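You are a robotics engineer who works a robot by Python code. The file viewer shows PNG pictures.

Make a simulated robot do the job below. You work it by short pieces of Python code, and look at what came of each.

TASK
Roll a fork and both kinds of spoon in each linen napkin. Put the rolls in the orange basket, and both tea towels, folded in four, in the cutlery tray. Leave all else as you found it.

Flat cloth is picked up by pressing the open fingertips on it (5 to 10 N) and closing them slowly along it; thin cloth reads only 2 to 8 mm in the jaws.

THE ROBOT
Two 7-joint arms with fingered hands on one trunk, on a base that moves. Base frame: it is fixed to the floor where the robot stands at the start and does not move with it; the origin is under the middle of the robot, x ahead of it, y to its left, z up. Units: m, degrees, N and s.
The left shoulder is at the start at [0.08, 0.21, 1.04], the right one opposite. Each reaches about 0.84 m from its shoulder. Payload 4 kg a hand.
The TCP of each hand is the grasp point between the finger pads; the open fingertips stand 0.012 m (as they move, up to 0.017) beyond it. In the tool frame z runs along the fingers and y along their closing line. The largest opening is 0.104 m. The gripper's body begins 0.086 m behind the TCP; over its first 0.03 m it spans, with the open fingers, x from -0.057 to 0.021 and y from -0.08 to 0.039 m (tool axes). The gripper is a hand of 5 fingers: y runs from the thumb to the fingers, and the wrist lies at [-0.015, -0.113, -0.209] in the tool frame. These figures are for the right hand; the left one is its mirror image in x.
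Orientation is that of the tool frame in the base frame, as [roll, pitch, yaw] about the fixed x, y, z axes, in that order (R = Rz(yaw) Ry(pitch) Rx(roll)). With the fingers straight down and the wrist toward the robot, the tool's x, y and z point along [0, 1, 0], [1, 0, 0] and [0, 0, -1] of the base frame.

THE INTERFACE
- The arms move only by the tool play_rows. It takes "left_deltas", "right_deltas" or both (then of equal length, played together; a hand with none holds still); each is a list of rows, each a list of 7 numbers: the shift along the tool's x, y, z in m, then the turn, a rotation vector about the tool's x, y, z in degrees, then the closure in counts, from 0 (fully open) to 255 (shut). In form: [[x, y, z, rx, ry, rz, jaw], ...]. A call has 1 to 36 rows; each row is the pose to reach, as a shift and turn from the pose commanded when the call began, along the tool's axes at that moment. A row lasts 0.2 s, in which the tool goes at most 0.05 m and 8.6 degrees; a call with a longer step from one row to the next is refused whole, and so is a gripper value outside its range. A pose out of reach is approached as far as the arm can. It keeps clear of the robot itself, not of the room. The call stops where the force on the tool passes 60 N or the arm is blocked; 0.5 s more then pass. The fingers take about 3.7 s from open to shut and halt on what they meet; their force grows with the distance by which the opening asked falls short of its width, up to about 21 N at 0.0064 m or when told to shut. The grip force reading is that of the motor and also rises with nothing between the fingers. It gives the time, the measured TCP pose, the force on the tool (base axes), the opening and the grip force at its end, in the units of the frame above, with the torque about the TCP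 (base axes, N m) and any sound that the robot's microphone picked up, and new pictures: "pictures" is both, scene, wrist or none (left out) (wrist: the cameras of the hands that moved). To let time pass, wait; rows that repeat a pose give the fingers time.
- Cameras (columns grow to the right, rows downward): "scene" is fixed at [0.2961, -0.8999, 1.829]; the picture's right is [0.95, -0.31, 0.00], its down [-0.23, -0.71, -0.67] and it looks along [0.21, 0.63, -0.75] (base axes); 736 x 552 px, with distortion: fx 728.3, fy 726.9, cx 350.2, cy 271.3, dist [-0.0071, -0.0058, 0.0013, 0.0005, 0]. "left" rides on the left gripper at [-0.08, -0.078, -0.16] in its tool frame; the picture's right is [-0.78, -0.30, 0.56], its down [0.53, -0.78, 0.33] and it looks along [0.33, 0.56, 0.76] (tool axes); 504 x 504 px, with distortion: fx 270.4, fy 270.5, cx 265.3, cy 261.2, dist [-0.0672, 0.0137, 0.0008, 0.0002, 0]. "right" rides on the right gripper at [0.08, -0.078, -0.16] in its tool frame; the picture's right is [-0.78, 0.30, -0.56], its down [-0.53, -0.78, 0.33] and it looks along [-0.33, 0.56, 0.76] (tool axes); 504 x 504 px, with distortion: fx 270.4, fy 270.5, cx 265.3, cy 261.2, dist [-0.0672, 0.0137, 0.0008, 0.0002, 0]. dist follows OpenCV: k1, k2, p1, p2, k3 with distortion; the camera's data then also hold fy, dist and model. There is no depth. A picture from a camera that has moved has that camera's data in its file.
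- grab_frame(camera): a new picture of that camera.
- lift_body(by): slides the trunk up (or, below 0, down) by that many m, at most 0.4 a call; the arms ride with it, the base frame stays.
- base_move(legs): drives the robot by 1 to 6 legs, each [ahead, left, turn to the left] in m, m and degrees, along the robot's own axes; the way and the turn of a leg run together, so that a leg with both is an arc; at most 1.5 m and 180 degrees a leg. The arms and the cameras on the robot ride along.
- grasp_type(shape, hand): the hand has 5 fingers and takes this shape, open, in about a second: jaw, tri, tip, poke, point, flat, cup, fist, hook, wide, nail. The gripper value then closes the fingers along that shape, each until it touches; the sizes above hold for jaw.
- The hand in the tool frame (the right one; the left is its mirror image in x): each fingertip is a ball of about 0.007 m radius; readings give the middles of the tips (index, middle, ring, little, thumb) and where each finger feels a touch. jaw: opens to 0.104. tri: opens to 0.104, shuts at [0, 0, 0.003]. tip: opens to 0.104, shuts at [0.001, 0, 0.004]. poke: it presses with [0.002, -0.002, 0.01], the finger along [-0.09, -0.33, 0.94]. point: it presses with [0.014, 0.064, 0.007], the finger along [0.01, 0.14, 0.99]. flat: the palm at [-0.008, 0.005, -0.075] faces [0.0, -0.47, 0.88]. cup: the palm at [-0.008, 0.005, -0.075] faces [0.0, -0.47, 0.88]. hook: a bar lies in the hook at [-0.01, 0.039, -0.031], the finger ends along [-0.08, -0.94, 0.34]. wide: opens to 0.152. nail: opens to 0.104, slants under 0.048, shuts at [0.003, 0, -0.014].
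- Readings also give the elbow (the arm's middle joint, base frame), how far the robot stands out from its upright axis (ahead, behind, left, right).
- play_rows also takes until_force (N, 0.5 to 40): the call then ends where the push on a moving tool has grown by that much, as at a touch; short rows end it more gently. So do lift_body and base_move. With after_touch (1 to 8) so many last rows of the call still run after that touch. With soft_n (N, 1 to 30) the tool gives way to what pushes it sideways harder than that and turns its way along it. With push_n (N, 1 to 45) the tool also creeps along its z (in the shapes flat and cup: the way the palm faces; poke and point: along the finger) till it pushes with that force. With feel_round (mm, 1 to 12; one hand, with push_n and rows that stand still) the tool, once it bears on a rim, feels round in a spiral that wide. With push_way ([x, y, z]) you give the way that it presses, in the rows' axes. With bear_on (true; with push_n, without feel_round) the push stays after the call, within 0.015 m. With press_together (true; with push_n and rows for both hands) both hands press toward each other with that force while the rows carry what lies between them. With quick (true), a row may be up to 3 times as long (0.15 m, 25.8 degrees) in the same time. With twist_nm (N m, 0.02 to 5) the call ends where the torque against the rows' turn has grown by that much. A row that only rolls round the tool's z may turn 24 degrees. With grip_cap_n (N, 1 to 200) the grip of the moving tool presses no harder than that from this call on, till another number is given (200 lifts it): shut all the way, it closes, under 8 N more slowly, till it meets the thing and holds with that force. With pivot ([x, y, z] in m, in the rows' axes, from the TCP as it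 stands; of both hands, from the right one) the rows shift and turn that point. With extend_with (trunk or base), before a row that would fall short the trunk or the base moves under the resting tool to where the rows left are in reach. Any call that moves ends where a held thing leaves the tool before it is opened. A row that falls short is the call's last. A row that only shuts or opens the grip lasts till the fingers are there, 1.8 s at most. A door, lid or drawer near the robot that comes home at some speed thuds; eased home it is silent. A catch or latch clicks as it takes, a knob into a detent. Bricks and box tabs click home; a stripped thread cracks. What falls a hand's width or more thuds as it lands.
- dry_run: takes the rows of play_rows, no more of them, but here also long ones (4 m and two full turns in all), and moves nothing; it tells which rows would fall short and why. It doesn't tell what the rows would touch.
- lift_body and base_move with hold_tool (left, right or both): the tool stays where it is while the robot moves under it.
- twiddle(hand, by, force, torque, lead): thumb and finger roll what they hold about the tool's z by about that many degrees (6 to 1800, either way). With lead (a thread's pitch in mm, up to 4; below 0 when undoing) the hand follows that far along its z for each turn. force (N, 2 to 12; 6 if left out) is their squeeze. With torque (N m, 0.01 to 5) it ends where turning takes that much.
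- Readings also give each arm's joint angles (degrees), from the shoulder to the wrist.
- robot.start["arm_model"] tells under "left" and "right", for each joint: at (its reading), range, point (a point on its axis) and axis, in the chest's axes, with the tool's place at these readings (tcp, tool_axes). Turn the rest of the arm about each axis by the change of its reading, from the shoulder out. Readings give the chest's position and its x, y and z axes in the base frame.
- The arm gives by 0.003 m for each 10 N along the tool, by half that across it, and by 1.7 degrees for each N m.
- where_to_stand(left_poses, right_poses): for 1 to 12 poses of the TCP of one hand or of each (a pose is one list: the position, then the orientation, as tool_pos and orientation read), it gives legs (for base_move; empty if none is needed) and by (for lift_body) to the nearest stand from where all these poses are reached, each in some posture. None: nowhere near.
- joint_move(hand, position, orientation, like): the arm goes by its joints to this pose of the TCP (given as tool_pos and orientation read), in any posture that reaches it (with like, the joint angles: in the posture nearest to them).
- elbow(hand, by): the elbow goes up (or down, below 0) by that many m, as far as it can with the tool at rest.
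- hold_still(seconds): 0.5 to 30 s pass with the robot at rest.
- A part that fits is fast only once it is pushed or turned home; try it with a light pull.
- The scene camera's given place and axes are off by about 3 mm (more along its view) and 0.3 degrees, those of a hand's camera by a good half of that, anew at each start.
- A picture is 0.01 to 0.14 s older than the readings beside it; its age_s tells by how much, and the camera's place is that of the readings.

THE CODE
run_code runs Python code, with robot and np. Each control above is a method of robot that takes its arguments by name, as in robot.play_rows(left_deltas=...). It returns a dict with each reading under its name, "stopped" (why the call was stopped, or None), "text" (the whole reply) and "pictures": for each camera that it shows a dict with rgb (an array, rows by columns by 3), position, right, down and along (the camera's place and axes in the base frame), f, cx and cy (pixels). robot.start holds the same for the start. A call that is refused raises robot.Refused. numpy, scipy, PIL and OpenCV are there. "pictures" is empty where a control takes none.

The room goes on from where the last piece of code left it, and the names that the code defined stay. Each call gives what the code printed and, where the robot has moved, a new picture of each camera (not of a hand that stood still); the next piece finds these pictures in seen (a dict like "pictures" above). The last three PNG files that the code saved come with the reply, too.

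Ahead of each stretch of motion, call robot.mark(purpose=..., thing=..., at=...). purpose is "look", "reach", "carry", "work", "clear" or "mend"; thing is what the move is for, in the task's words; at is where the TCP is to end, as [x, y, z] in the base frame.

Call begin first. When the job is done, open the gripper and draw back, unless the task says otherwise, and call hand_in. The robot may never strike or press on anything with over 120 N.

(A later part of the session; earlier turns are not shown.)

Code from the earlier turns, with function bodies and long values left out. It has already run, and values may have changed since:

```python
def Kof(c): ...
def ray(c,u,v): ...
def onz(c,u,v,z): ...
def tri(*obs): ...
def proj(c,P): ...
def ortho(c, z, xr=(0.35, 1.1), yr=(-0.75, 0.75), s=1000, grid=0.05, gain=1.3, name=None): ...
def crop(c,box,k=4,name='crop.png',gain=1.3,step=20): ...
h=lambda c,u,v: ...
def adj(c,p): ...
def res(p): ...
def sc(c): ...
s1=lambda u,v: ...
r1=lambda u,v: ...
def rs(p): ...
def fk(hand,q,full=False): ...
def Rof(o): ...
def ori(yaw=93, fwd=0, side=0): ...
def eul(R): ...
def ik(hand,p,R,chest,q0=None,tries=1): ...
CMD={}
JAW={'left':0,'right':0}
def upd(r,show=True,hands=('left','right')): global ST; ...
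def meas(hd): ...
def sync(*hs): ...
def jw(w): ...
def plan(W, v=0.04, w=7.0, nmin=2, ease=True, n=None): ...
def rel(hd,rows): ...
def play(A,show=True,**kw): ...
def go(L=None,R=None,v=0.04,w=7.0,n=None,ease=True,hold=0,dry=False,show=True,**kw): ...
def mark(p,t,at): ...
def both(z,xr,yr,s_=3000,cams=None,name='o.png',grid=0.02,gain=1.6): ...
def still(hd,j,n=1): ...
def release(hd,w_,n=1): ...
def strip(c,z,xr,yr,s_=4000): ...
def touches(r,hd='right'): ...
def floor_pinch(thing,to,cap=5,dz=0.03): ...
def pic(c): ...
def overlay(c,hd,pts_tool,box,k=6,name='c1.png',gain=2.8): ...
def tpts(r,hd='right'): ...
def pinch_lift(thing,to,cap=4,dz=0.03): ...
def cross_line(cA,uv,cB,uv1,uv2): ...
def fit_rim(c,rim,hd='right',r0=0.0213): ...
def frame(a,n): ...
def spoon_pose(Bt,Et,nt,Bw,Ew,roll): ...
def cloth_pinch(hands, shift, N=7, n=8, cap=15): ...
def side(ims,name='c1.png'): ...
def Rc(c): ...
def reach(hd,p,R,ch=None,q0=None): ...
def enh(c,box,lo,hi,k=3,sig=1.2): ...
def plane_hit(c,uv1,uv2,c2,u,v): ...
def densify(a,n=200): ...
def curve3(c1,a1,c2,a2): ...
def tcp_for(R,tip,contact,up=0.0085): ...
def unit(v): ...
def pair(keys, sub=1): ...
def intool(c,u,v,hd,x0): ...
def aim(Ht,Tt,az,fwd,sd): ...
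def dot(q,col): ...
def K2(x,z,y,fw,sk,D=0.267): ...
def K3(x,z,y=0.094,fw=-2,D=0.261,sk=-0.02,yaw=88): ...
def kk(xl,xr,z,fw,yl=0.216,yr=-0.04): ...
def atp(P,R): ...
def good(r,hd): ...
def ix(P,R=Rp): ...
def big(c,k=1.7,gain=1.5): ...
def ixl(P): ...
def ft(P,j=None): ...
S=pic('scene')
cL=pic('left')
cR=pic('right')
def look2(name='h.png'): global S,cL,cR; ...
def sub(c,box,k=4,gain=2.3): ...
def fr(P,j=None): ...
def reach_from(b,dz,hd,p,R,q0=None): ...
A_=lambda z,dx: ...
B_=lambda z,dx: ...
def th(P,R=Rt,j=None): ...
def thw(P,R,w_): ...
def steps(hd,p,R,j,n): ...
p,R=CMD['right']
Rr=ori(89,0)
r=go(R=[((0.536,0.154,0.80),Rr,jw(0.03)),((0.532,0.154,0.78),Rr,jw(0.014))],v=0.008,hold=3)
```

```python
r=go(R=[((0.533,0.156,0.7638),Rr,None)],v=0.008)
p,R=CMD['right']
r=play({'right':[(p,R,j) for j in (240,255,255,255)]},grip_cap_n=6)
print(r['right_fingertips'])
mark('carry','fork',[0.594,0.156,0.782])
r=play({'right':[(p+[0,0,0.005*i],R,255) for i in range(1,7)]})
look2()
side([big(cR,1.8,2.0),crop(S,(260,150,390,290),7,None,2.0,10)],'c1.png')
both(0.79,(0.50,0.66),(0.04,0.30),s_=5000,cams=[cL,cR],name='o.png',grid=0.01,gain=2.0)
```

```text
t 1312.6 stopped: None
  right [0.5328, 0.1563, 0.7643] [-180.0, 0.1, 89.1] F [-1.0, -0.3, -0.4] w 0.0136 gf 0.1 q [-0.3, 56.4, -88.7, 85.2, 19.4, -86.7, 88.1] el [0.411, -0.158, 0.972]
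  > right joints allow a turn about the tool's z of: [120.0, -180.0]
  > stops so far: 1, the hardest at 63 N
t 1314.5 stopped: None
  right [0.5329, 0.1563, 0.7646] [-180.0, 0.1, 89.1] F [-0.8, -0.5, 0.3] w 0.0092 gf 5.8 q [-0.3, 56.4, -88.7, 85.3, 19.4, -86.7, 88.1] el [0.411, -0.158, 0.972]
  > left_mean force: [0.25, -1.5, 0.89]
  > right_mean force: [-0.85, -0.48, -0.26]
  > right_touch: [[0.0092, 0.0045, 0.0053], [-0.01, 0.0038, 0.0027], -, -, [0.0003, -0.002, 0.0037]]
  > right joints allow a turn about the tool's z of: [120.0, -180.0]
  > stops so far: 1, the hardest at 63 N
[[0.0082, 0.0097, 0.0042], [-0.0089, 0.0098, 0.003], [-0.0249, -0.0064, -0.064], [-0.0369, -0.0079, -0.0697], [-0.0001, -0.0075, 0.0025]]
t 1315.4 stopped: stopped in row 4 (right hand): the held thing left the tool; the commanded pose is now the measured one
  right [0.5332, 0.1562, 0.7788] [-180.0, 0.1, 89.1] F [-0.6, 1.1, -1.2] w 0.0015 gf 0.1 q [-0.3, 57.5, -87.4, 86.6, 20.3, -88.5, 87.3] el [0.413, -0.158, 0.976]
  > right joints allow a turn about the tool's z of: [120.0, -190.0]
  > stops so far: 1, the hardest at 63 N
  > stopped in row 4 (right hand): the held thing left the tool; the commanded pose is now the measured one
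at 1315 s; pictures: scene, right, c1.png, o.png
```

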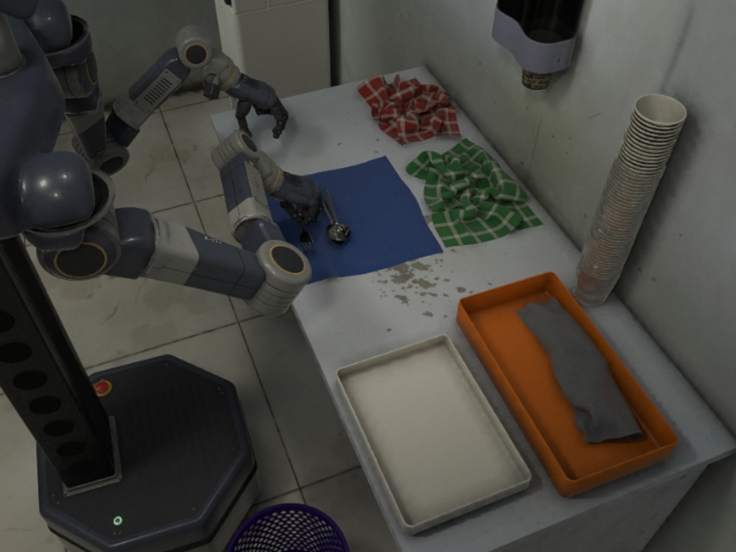

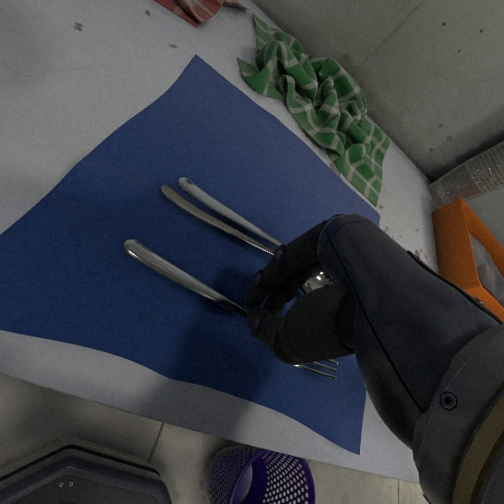

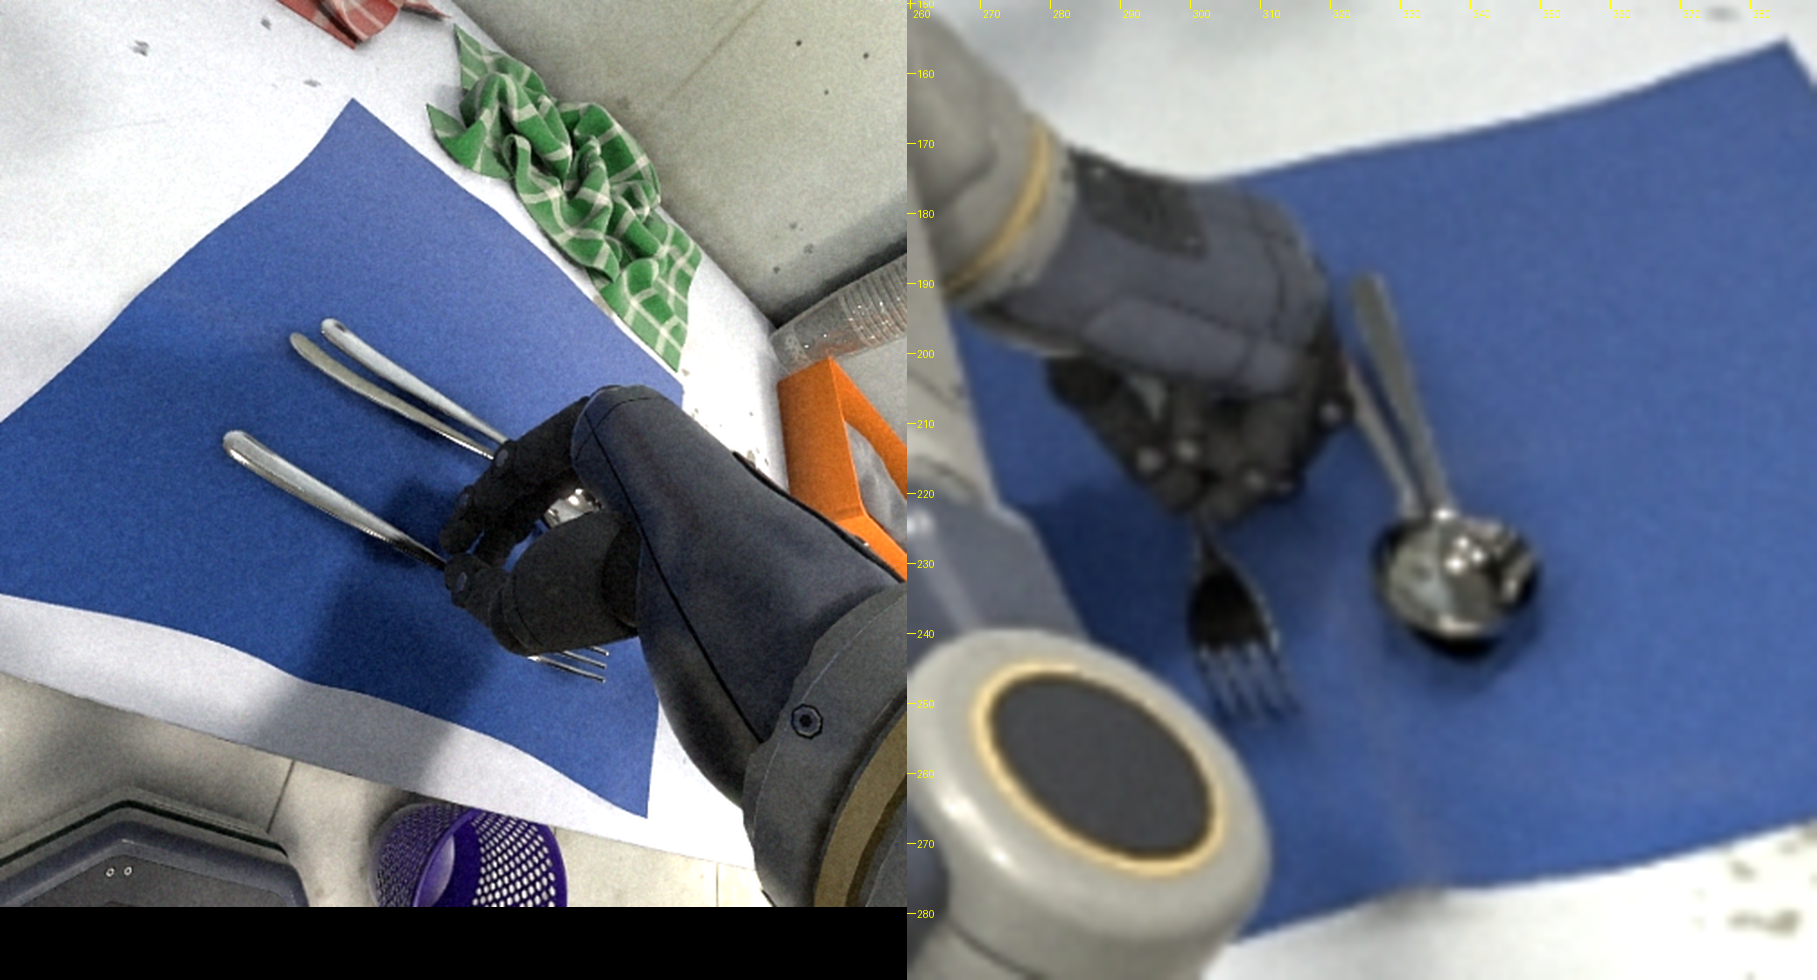

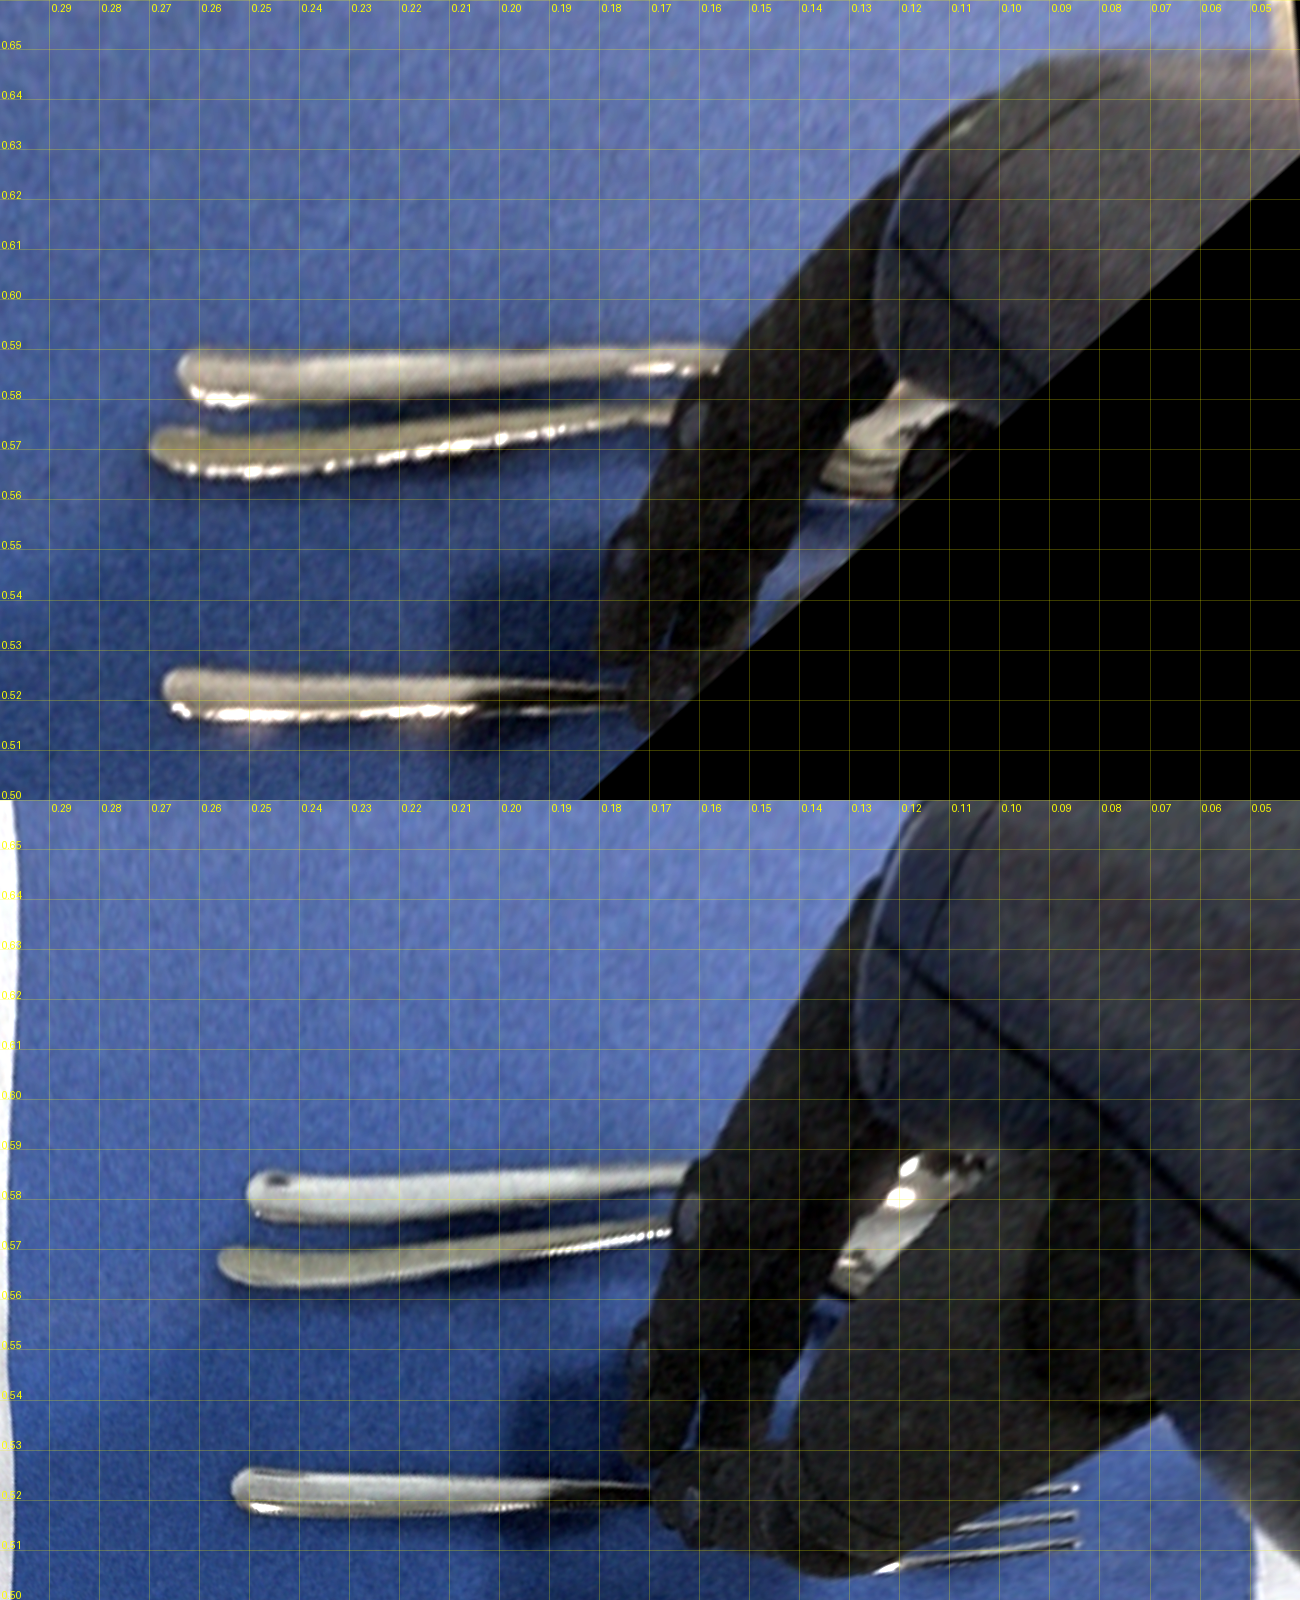

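```python
mark('mend','fork',[0.533,0.156,0.762])
p,R=CMD['right']
r=play({'right':[(p,R,jw(0.013))]},grip_cap_n=6,show=False)
r=go(R=[((0.5325,0.156,0.763),Rr,None)],v=0.008)
r=play(still('right',JAW['right'],2),push_n=3)
p,R=CMD['right']
r=play({'right':[(p,R,j) for j in (240,255,255,255)]},grip_cap_n=6,push_n=3)
print(r['right_fingertips'])
p,R=CMD['right']
r=play({'right':[(p+[0,0,0.004*i],R,255) for i in range(1,7)]});sync('right')
look2()
side([big(cR,1.8,2.0),crop(S,(260,150,390,290),7,None,2.0,10)],'c1.png')
```

```text
t 1317.2 stopped: None
  right [0.5325, 0.1556, 0.763] [-180.0, 0.1, 89.1] F [-0.9, 0.5, 0.1] w 0.0141 gf 0.1 q [-0.1, 55.8, -88.4, 85.3, 18.7, -86.7, 87.8] el [0.4089, -0.159, 0.969]
  > right joints allow a turn about the tool's z of: [120.0, -180.0]
  > stops so far: 1, the hardest at 63 N
t 1317.9 stopped: None
  right [0.5325, 0.1556, 0.7623] [179.9, 0.0, 89.1] F [-0.6, 0.3, 3.7] w 0.0141 gf 0.1 q [-0.1, 55.7, -88.5, 85.2, 18.4, -86.5, 87.9] el [0.408, -0.159, 0.968]
  > left_mean force: [0.17, -1.44, 0.87]
  > right_mean force: [-0.8, 0.3, 1.43]
  > right joints allow a turn about the tool's z of: [120.0, -180.0]
  > stops so far: 1, the hardest at 63 N
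t 1319.4 stopped: None
  right [0.5323, 0.1558, 0.7616] [179.9, 0.0, 89.1] F [-0.4, 0.4, 2.4] w 0.011 gf 6.1 q [-0.1, 55.6, -88.5, 85.2, 18.4, -86.5, 87.9] el [0.408, -0.159, 0.968]
  > left_mean force: [0.16, -1.45, 0.88]
  > right_mean force: [-0.34, 0.38, 2.67]
  > right_touch: [[0.0089, 0.0043, 0.0032], [-0.0108, 0.004, 0.0016], -, -, [0.0016, -0.0029, 0.0017]]
  > right joints allow a turn about the tool's z of: [120.0, -180.0]
  > stops so far: 1, the hardest at 63 N
[[0.0083, 0.0097, 0.0028], [-0.0088, 0.0094, 0.0035], [-0.0252, -0.0059, -0.0639], [-0.037, -0.0071, -0.07], [0.0009, -0.0093, 0.002]]
t 1321.0 stopped: None
  right [0.5325, 0.1564, 0.785] [-180.0, 0.1, 89.1] F [0.0, -0.1, -1.8] w 0.0108 gf 6.1 q [-0.4, 57.3, -86.2, 87.3, 20.1, -89.6, 86.5] el [0.413, -0.158, 0.975]
  > right_touch: [[0.0088, 0.0044, 0.0039], [-0.0102, 0.004, 0.0029], -, -, [0.0016, -0.0028, 0.0021]]
  > right joints allow a turn about the tool's z of: [120.0, -190.0]
  > stops so far: 1, the hardest at 63 N
at 1321 s; pictures: scene, right, c1.png
```

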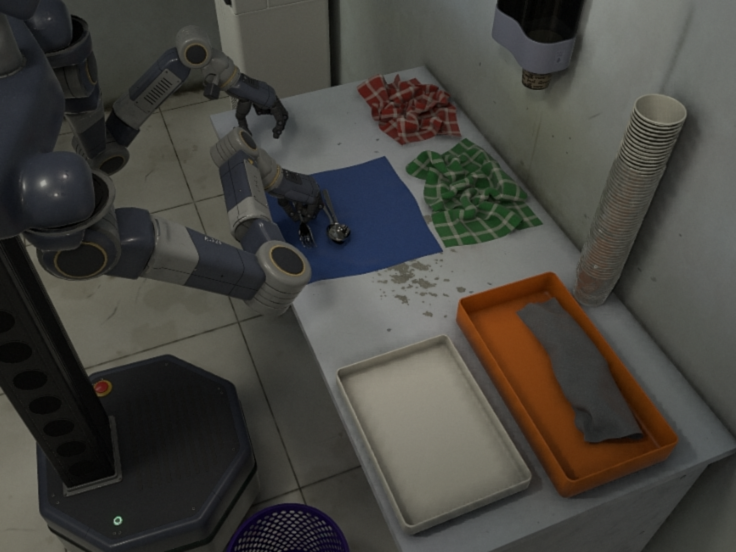

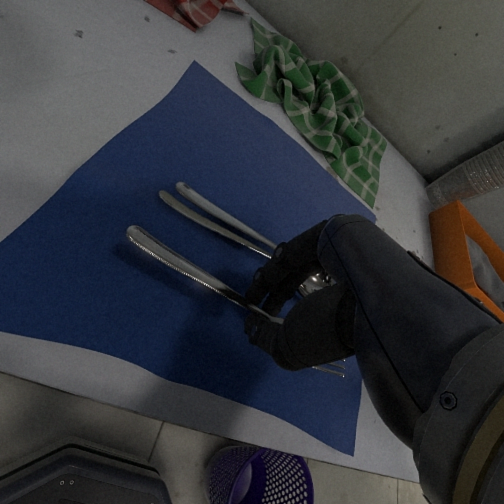

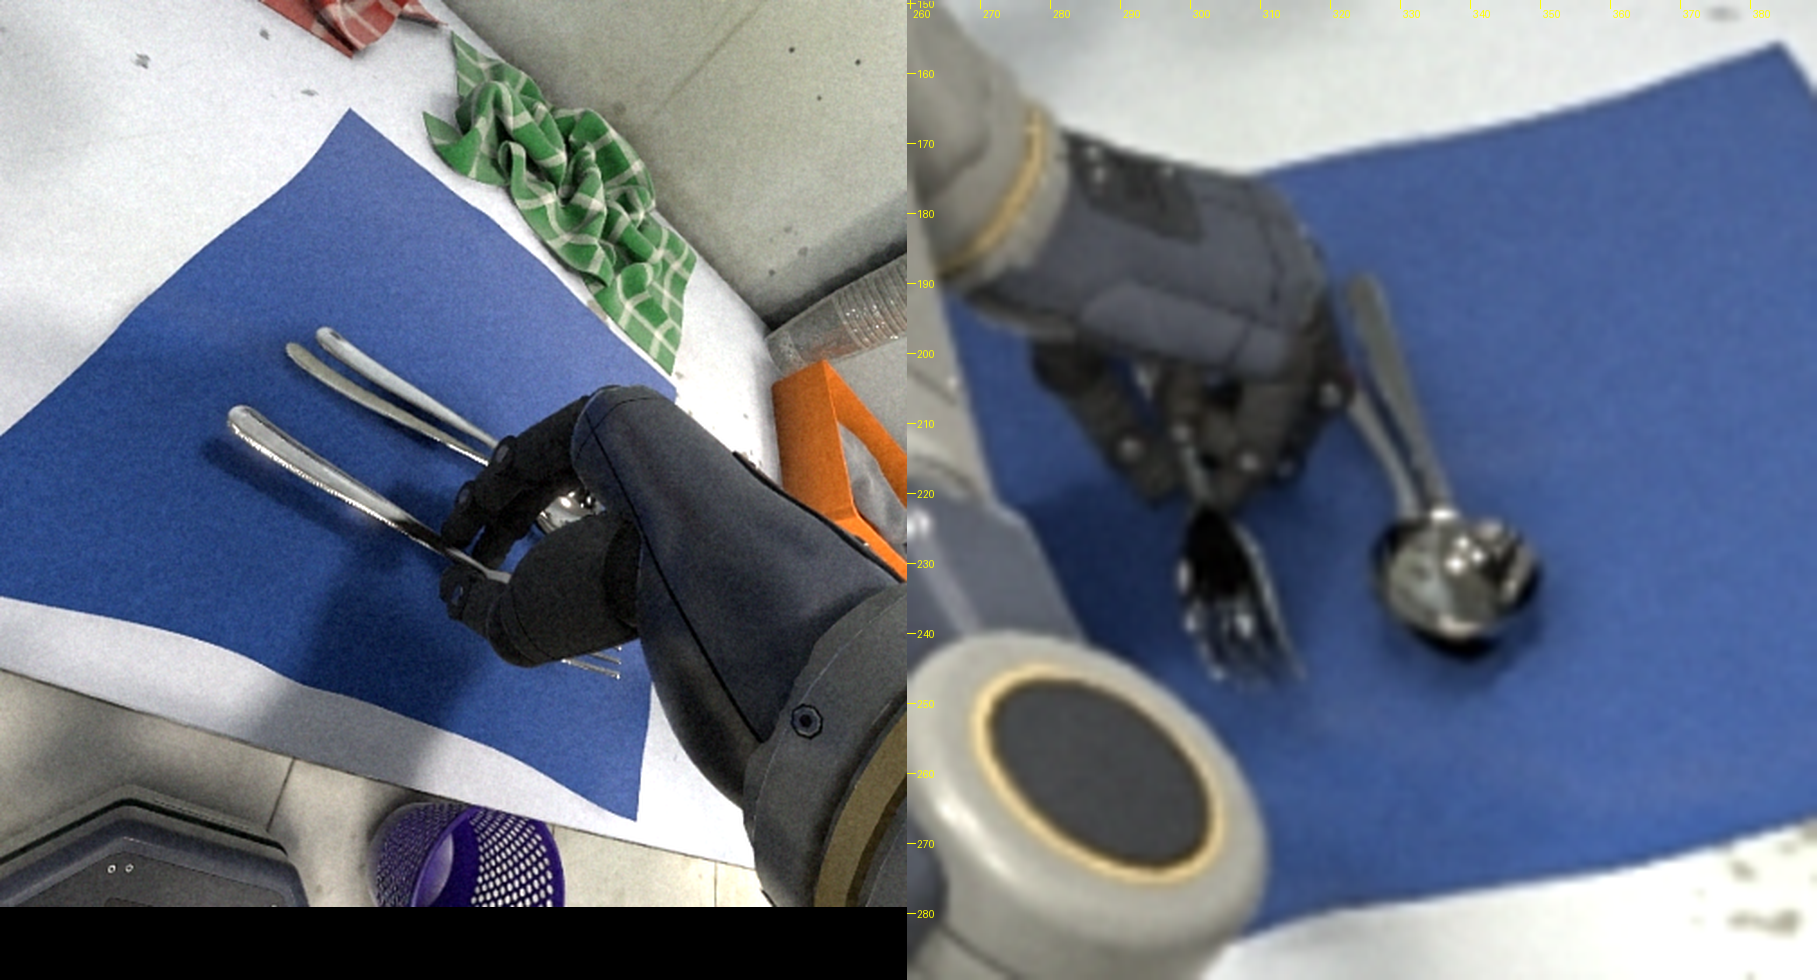

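```python
mark('carry','fork',[0.569,0.158,0.764])
Rr=ori(92,0)
r=go(R=[((0.546,0.158,0.774),ori(91,0),255),((0.556,0.158,0.765),Rr,255),((0.569,0.158,0.7642),Rr,255)],v=0.008)
look2()
side([big(cR,1.8,2.0),crop(S,(260,150,390,290),7,None,2.0,10)],'c1.png')
both(0.763,(0.50,0.66),(0.04,0.30),s_=5000,cams=[S,cR],name='o.png',grid=0.01,gain=2.0)
```

```text
t 1323.1 stopped: None
  right [0.5693, 0.1577, 0.7636] [-179.7, 0.0, 91.7] F [-1.5, 0.8, -1.0] w 0.0108 gf 5.5 q [0.1, 57.8, -86.5, 79.2, 21.3, -80.0, 81.4] el [0.414, -0.16, 0.978]
  > right_touch: [[0.01, 0.004, 0.0025], [-0.0089, 0.0033, 0.0014], -, -, [0.0002, -0.0034, 0.0018]]
  > right joints allow a turn about the tool's z of: [90.0, -150.0]
  > stops so far: 1, the hardest at 63 N
at 1323 s; pictures: scene, right, c1.png, o.png
```

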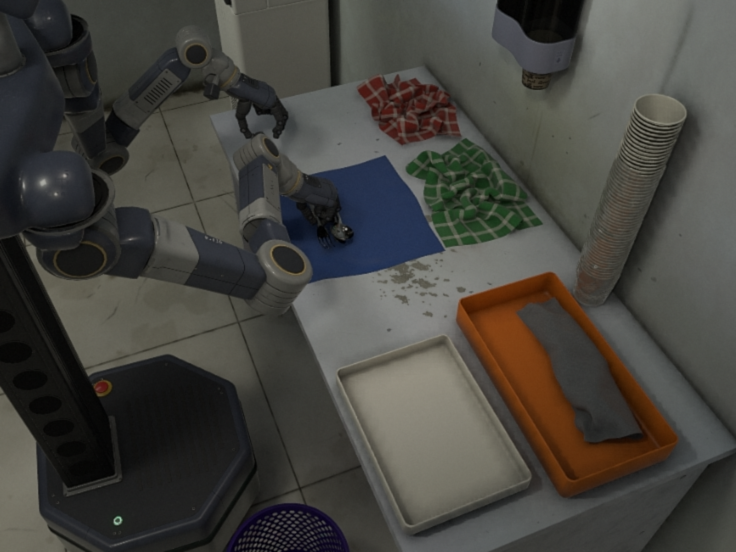

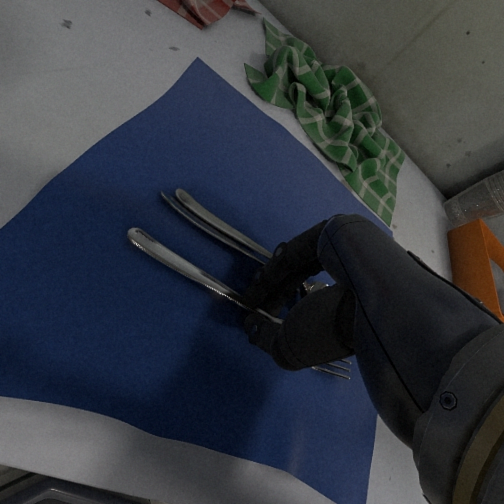

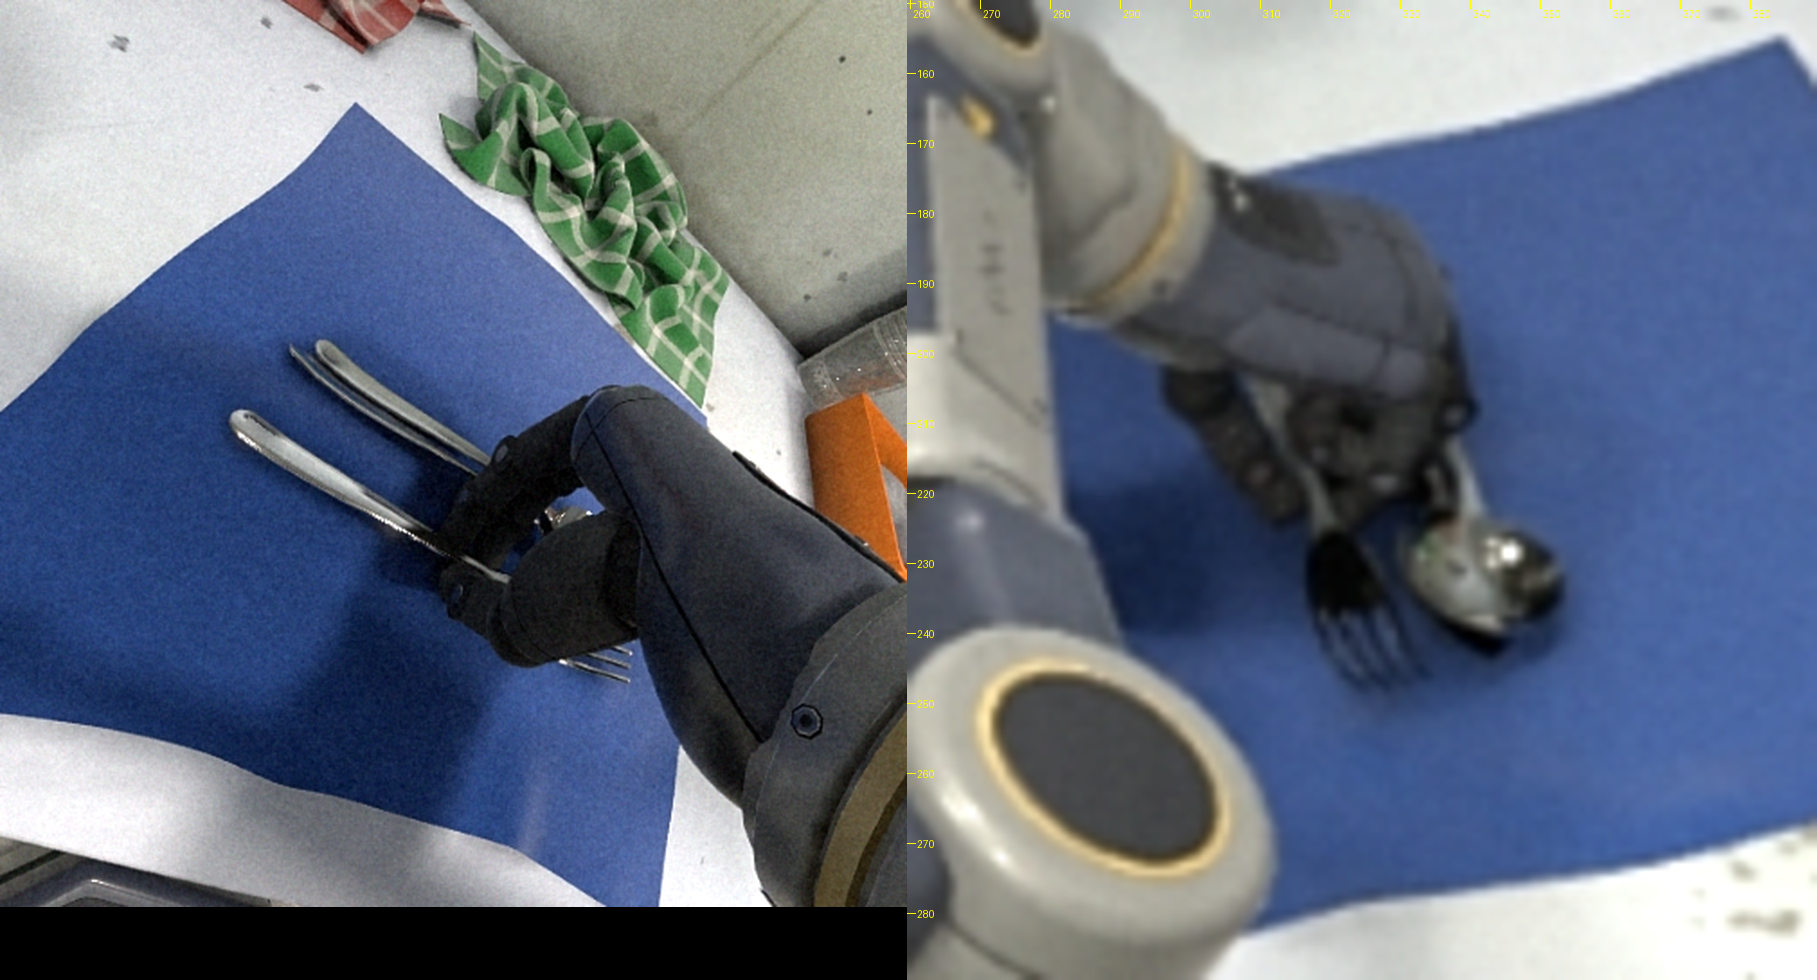

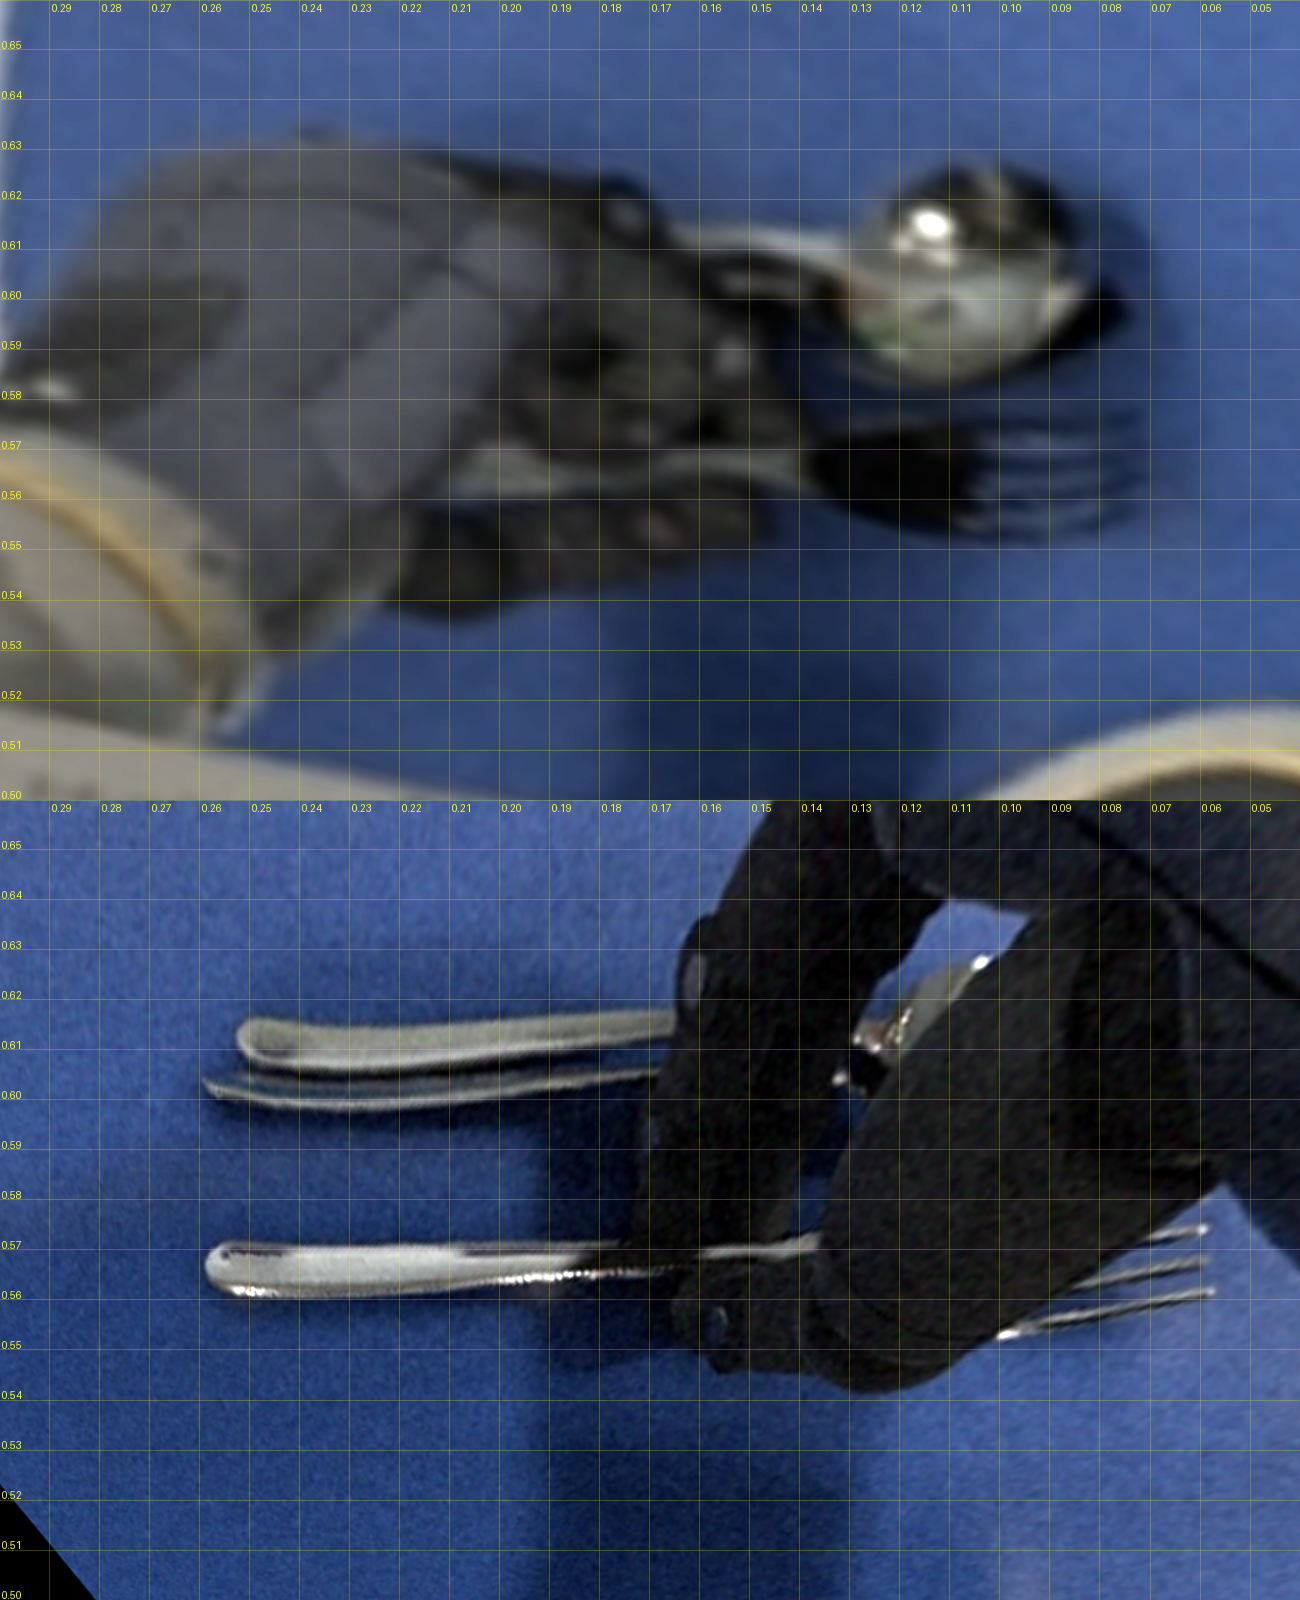

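```python
mark('work','fork and spoons',[0.594,0.152,0.765])
p,R=CMD['right']
r=play({'right':[(p+[-0.003,0,0],R,jw(0.014))]*2},show=False,grip_cap_n=4)
r=go(R=[(p+[-0.003,0,0.022],R,jw(0.016)),((0.58,0.154,0.796),R,jw(0.05)),((0.591,0.152,0.790),R,jw(0.066)),((0.591,0.152,0.7652),R,jw(0.066))],v=0.01)
p,R=CMD['right']
r=play({'right':[(p+[0.003*i/7,0,0],R,jw(0.066-0.036*i/7)) for i in range(1,8)]+[(p+[0.003,0,0],R,jw(0.03))]},grip_cap_n=3)
look2()
side([big(cR,1.8,2.0),crop(S,(260,150,390,290),7,None,2.0,10)],'c1.png')
both(0.763,(0.50,0.66),(0.04,0.30),s_=5000,cams=[S,cR],name='o.png',grid=0.01,gain=2.0)
```

```text
t 1326.9 stopped: None
  right [0.5913, 0.1509, 0.7642] [-179.7, 0.0, 91.7] F [-0.8, 0.6, 0.3] w 0.0649 gf 0.1 q [0.8, 58.5, -84.9, 76.3, 22.3, -77.6, 78.1] el [0.415, -0.163, 0.98]
  > right joints allow a turn about the tool's z of: [90.0, -140.0]
  > stops so far: 1, the hardest at 63 N
t 1330.8 stopped: None
  right [0.5937, 0.1513, 0.7648] [-179.7, 0.0, 91.7] F [-1.1, 0.4, -0.5] w 0.0321 gf 0.0 q [0.6, 58.6, -84.7, 75.8, 22.4, -77.3, 77.9] el [0.416, -0.162, 0.981]
  > right joints allow a turn about the tool's z of: [90.0, -130.0]
  > stops so far: 1, the hardest at 63 N
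at 1331 s; pictures: scene, right, c1.png, o.png
```

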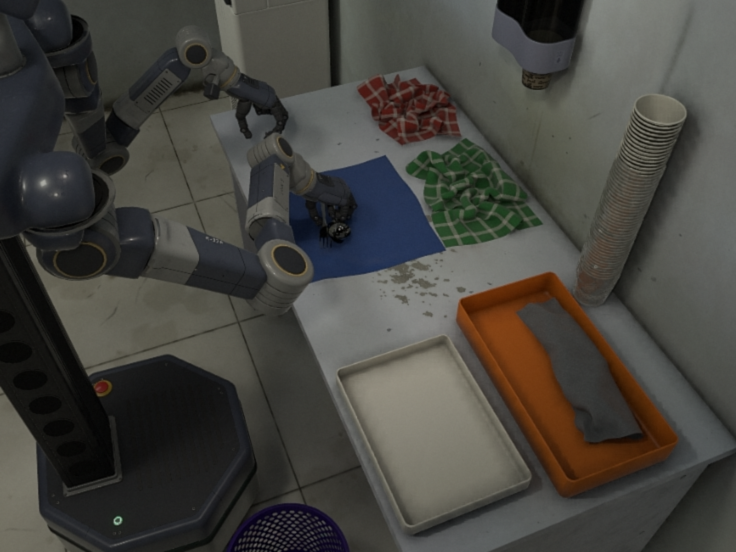

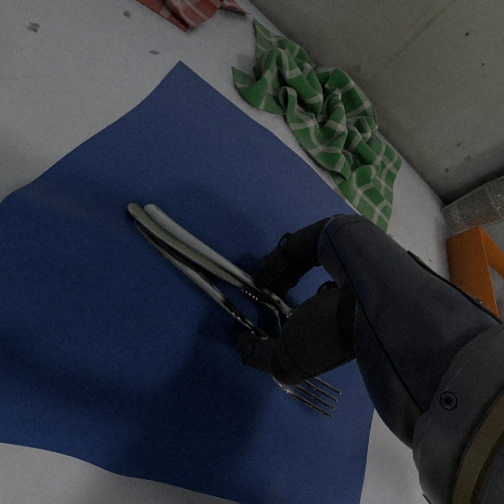

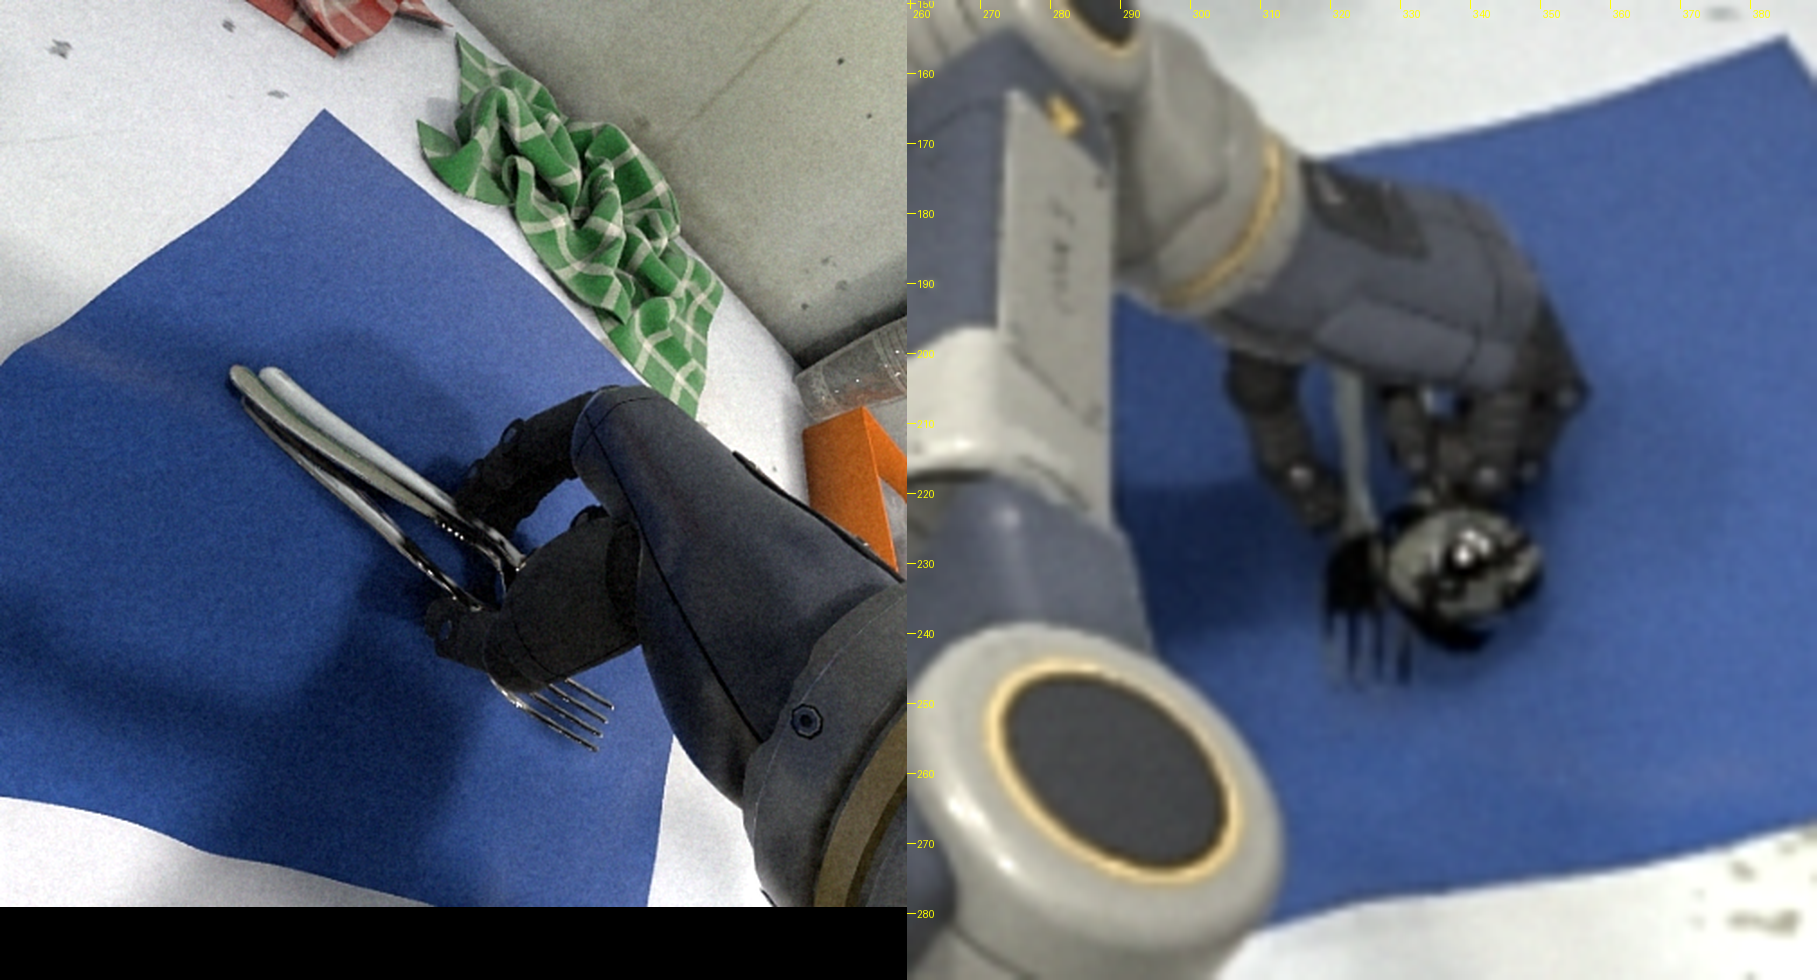

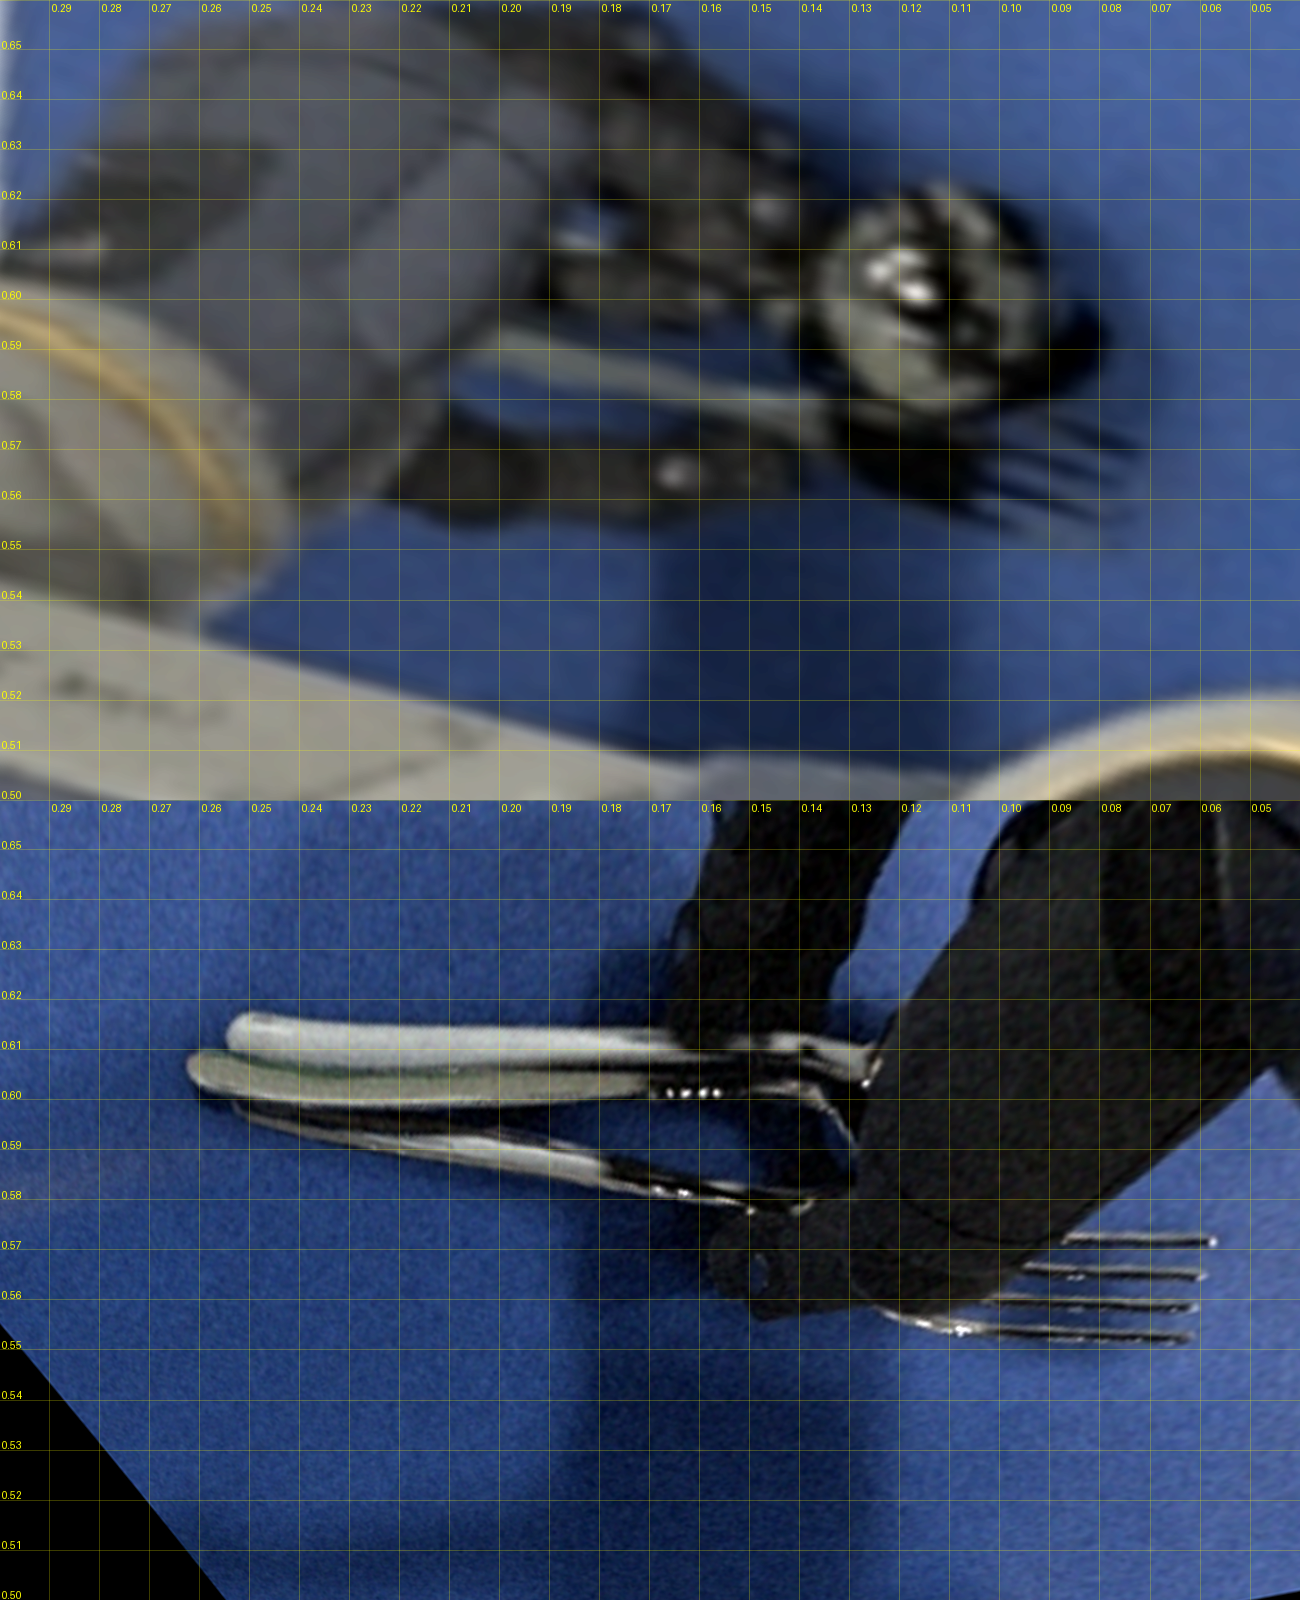

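```python
p,R=CMD['right']
r=play({'right':[(p+[0.002*i,0,0],R,jw(0.03-0.004*i)) for i in range(1,4)]},grip_cap_n=3)
p,R=CMD['right']
mark('clear','fork and spoons',[0.53,0.07,0.83])
r=play({'right':[(p,R,jw(0.034))]},grip_cap_n=15,show=False)
r=go(R=[(p+[0,0,0.04],R,jw(0.04)),((0.56,0.09,0.83),ori(98,0),jw(0.045)),((0.50,0.04,0.83),ori(100,0),jw(0.045))],v=0.03)
look2()
side([big(cR,1.8,2.0),crop(S,(240,140,450,290),4,None,2.0,10)],'c1.png')
both(0.756,(0.44,0.80),(-0.02,0.34),s_=2500,cams=[S,cR],name='o.png',grid=0.02,gain=2.0)
```

```text
t 1331.9 stopped: None
  right [0.6006, 0.1507, 0.765] [-179.8, 0.0, 91.7] F [-0.7, 0.9, -0.4] w 0.0253 gf 3.5 q [0.5, 59.6, -85.1, 74.6, 23.4, -76.3, 77.6] el [0.418, -0.161, 0.985]
  > right_touch: [[0.0107, 0.0161, -0.0052], -, -, -, [-0.0007, -0.011, 0.0011]]
  > right joints allow a turn about the tool's z of: [80.0, -130.0]
  > stops so far: 1, the hardest at 63 N
t 1335.2 stopped: None
  right [0.4992, 0.0391, 0.8291] [179.9, -0.2, 99.9] F [0.3, 0.7, -0.4] w 0.0451 gf 0.1 q [31.8, 58.5, -95.6, 115.6, 23.8, -86.8, 71.3] el [0.369, -0.291, 0.983]
  > right joints allow a turn about the tool's z of: [100.0, -230.0]
  > stops so far: 1, the hardest at 63 N
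at 1335 s; pictures: scene, right, c1.png, o.png
```

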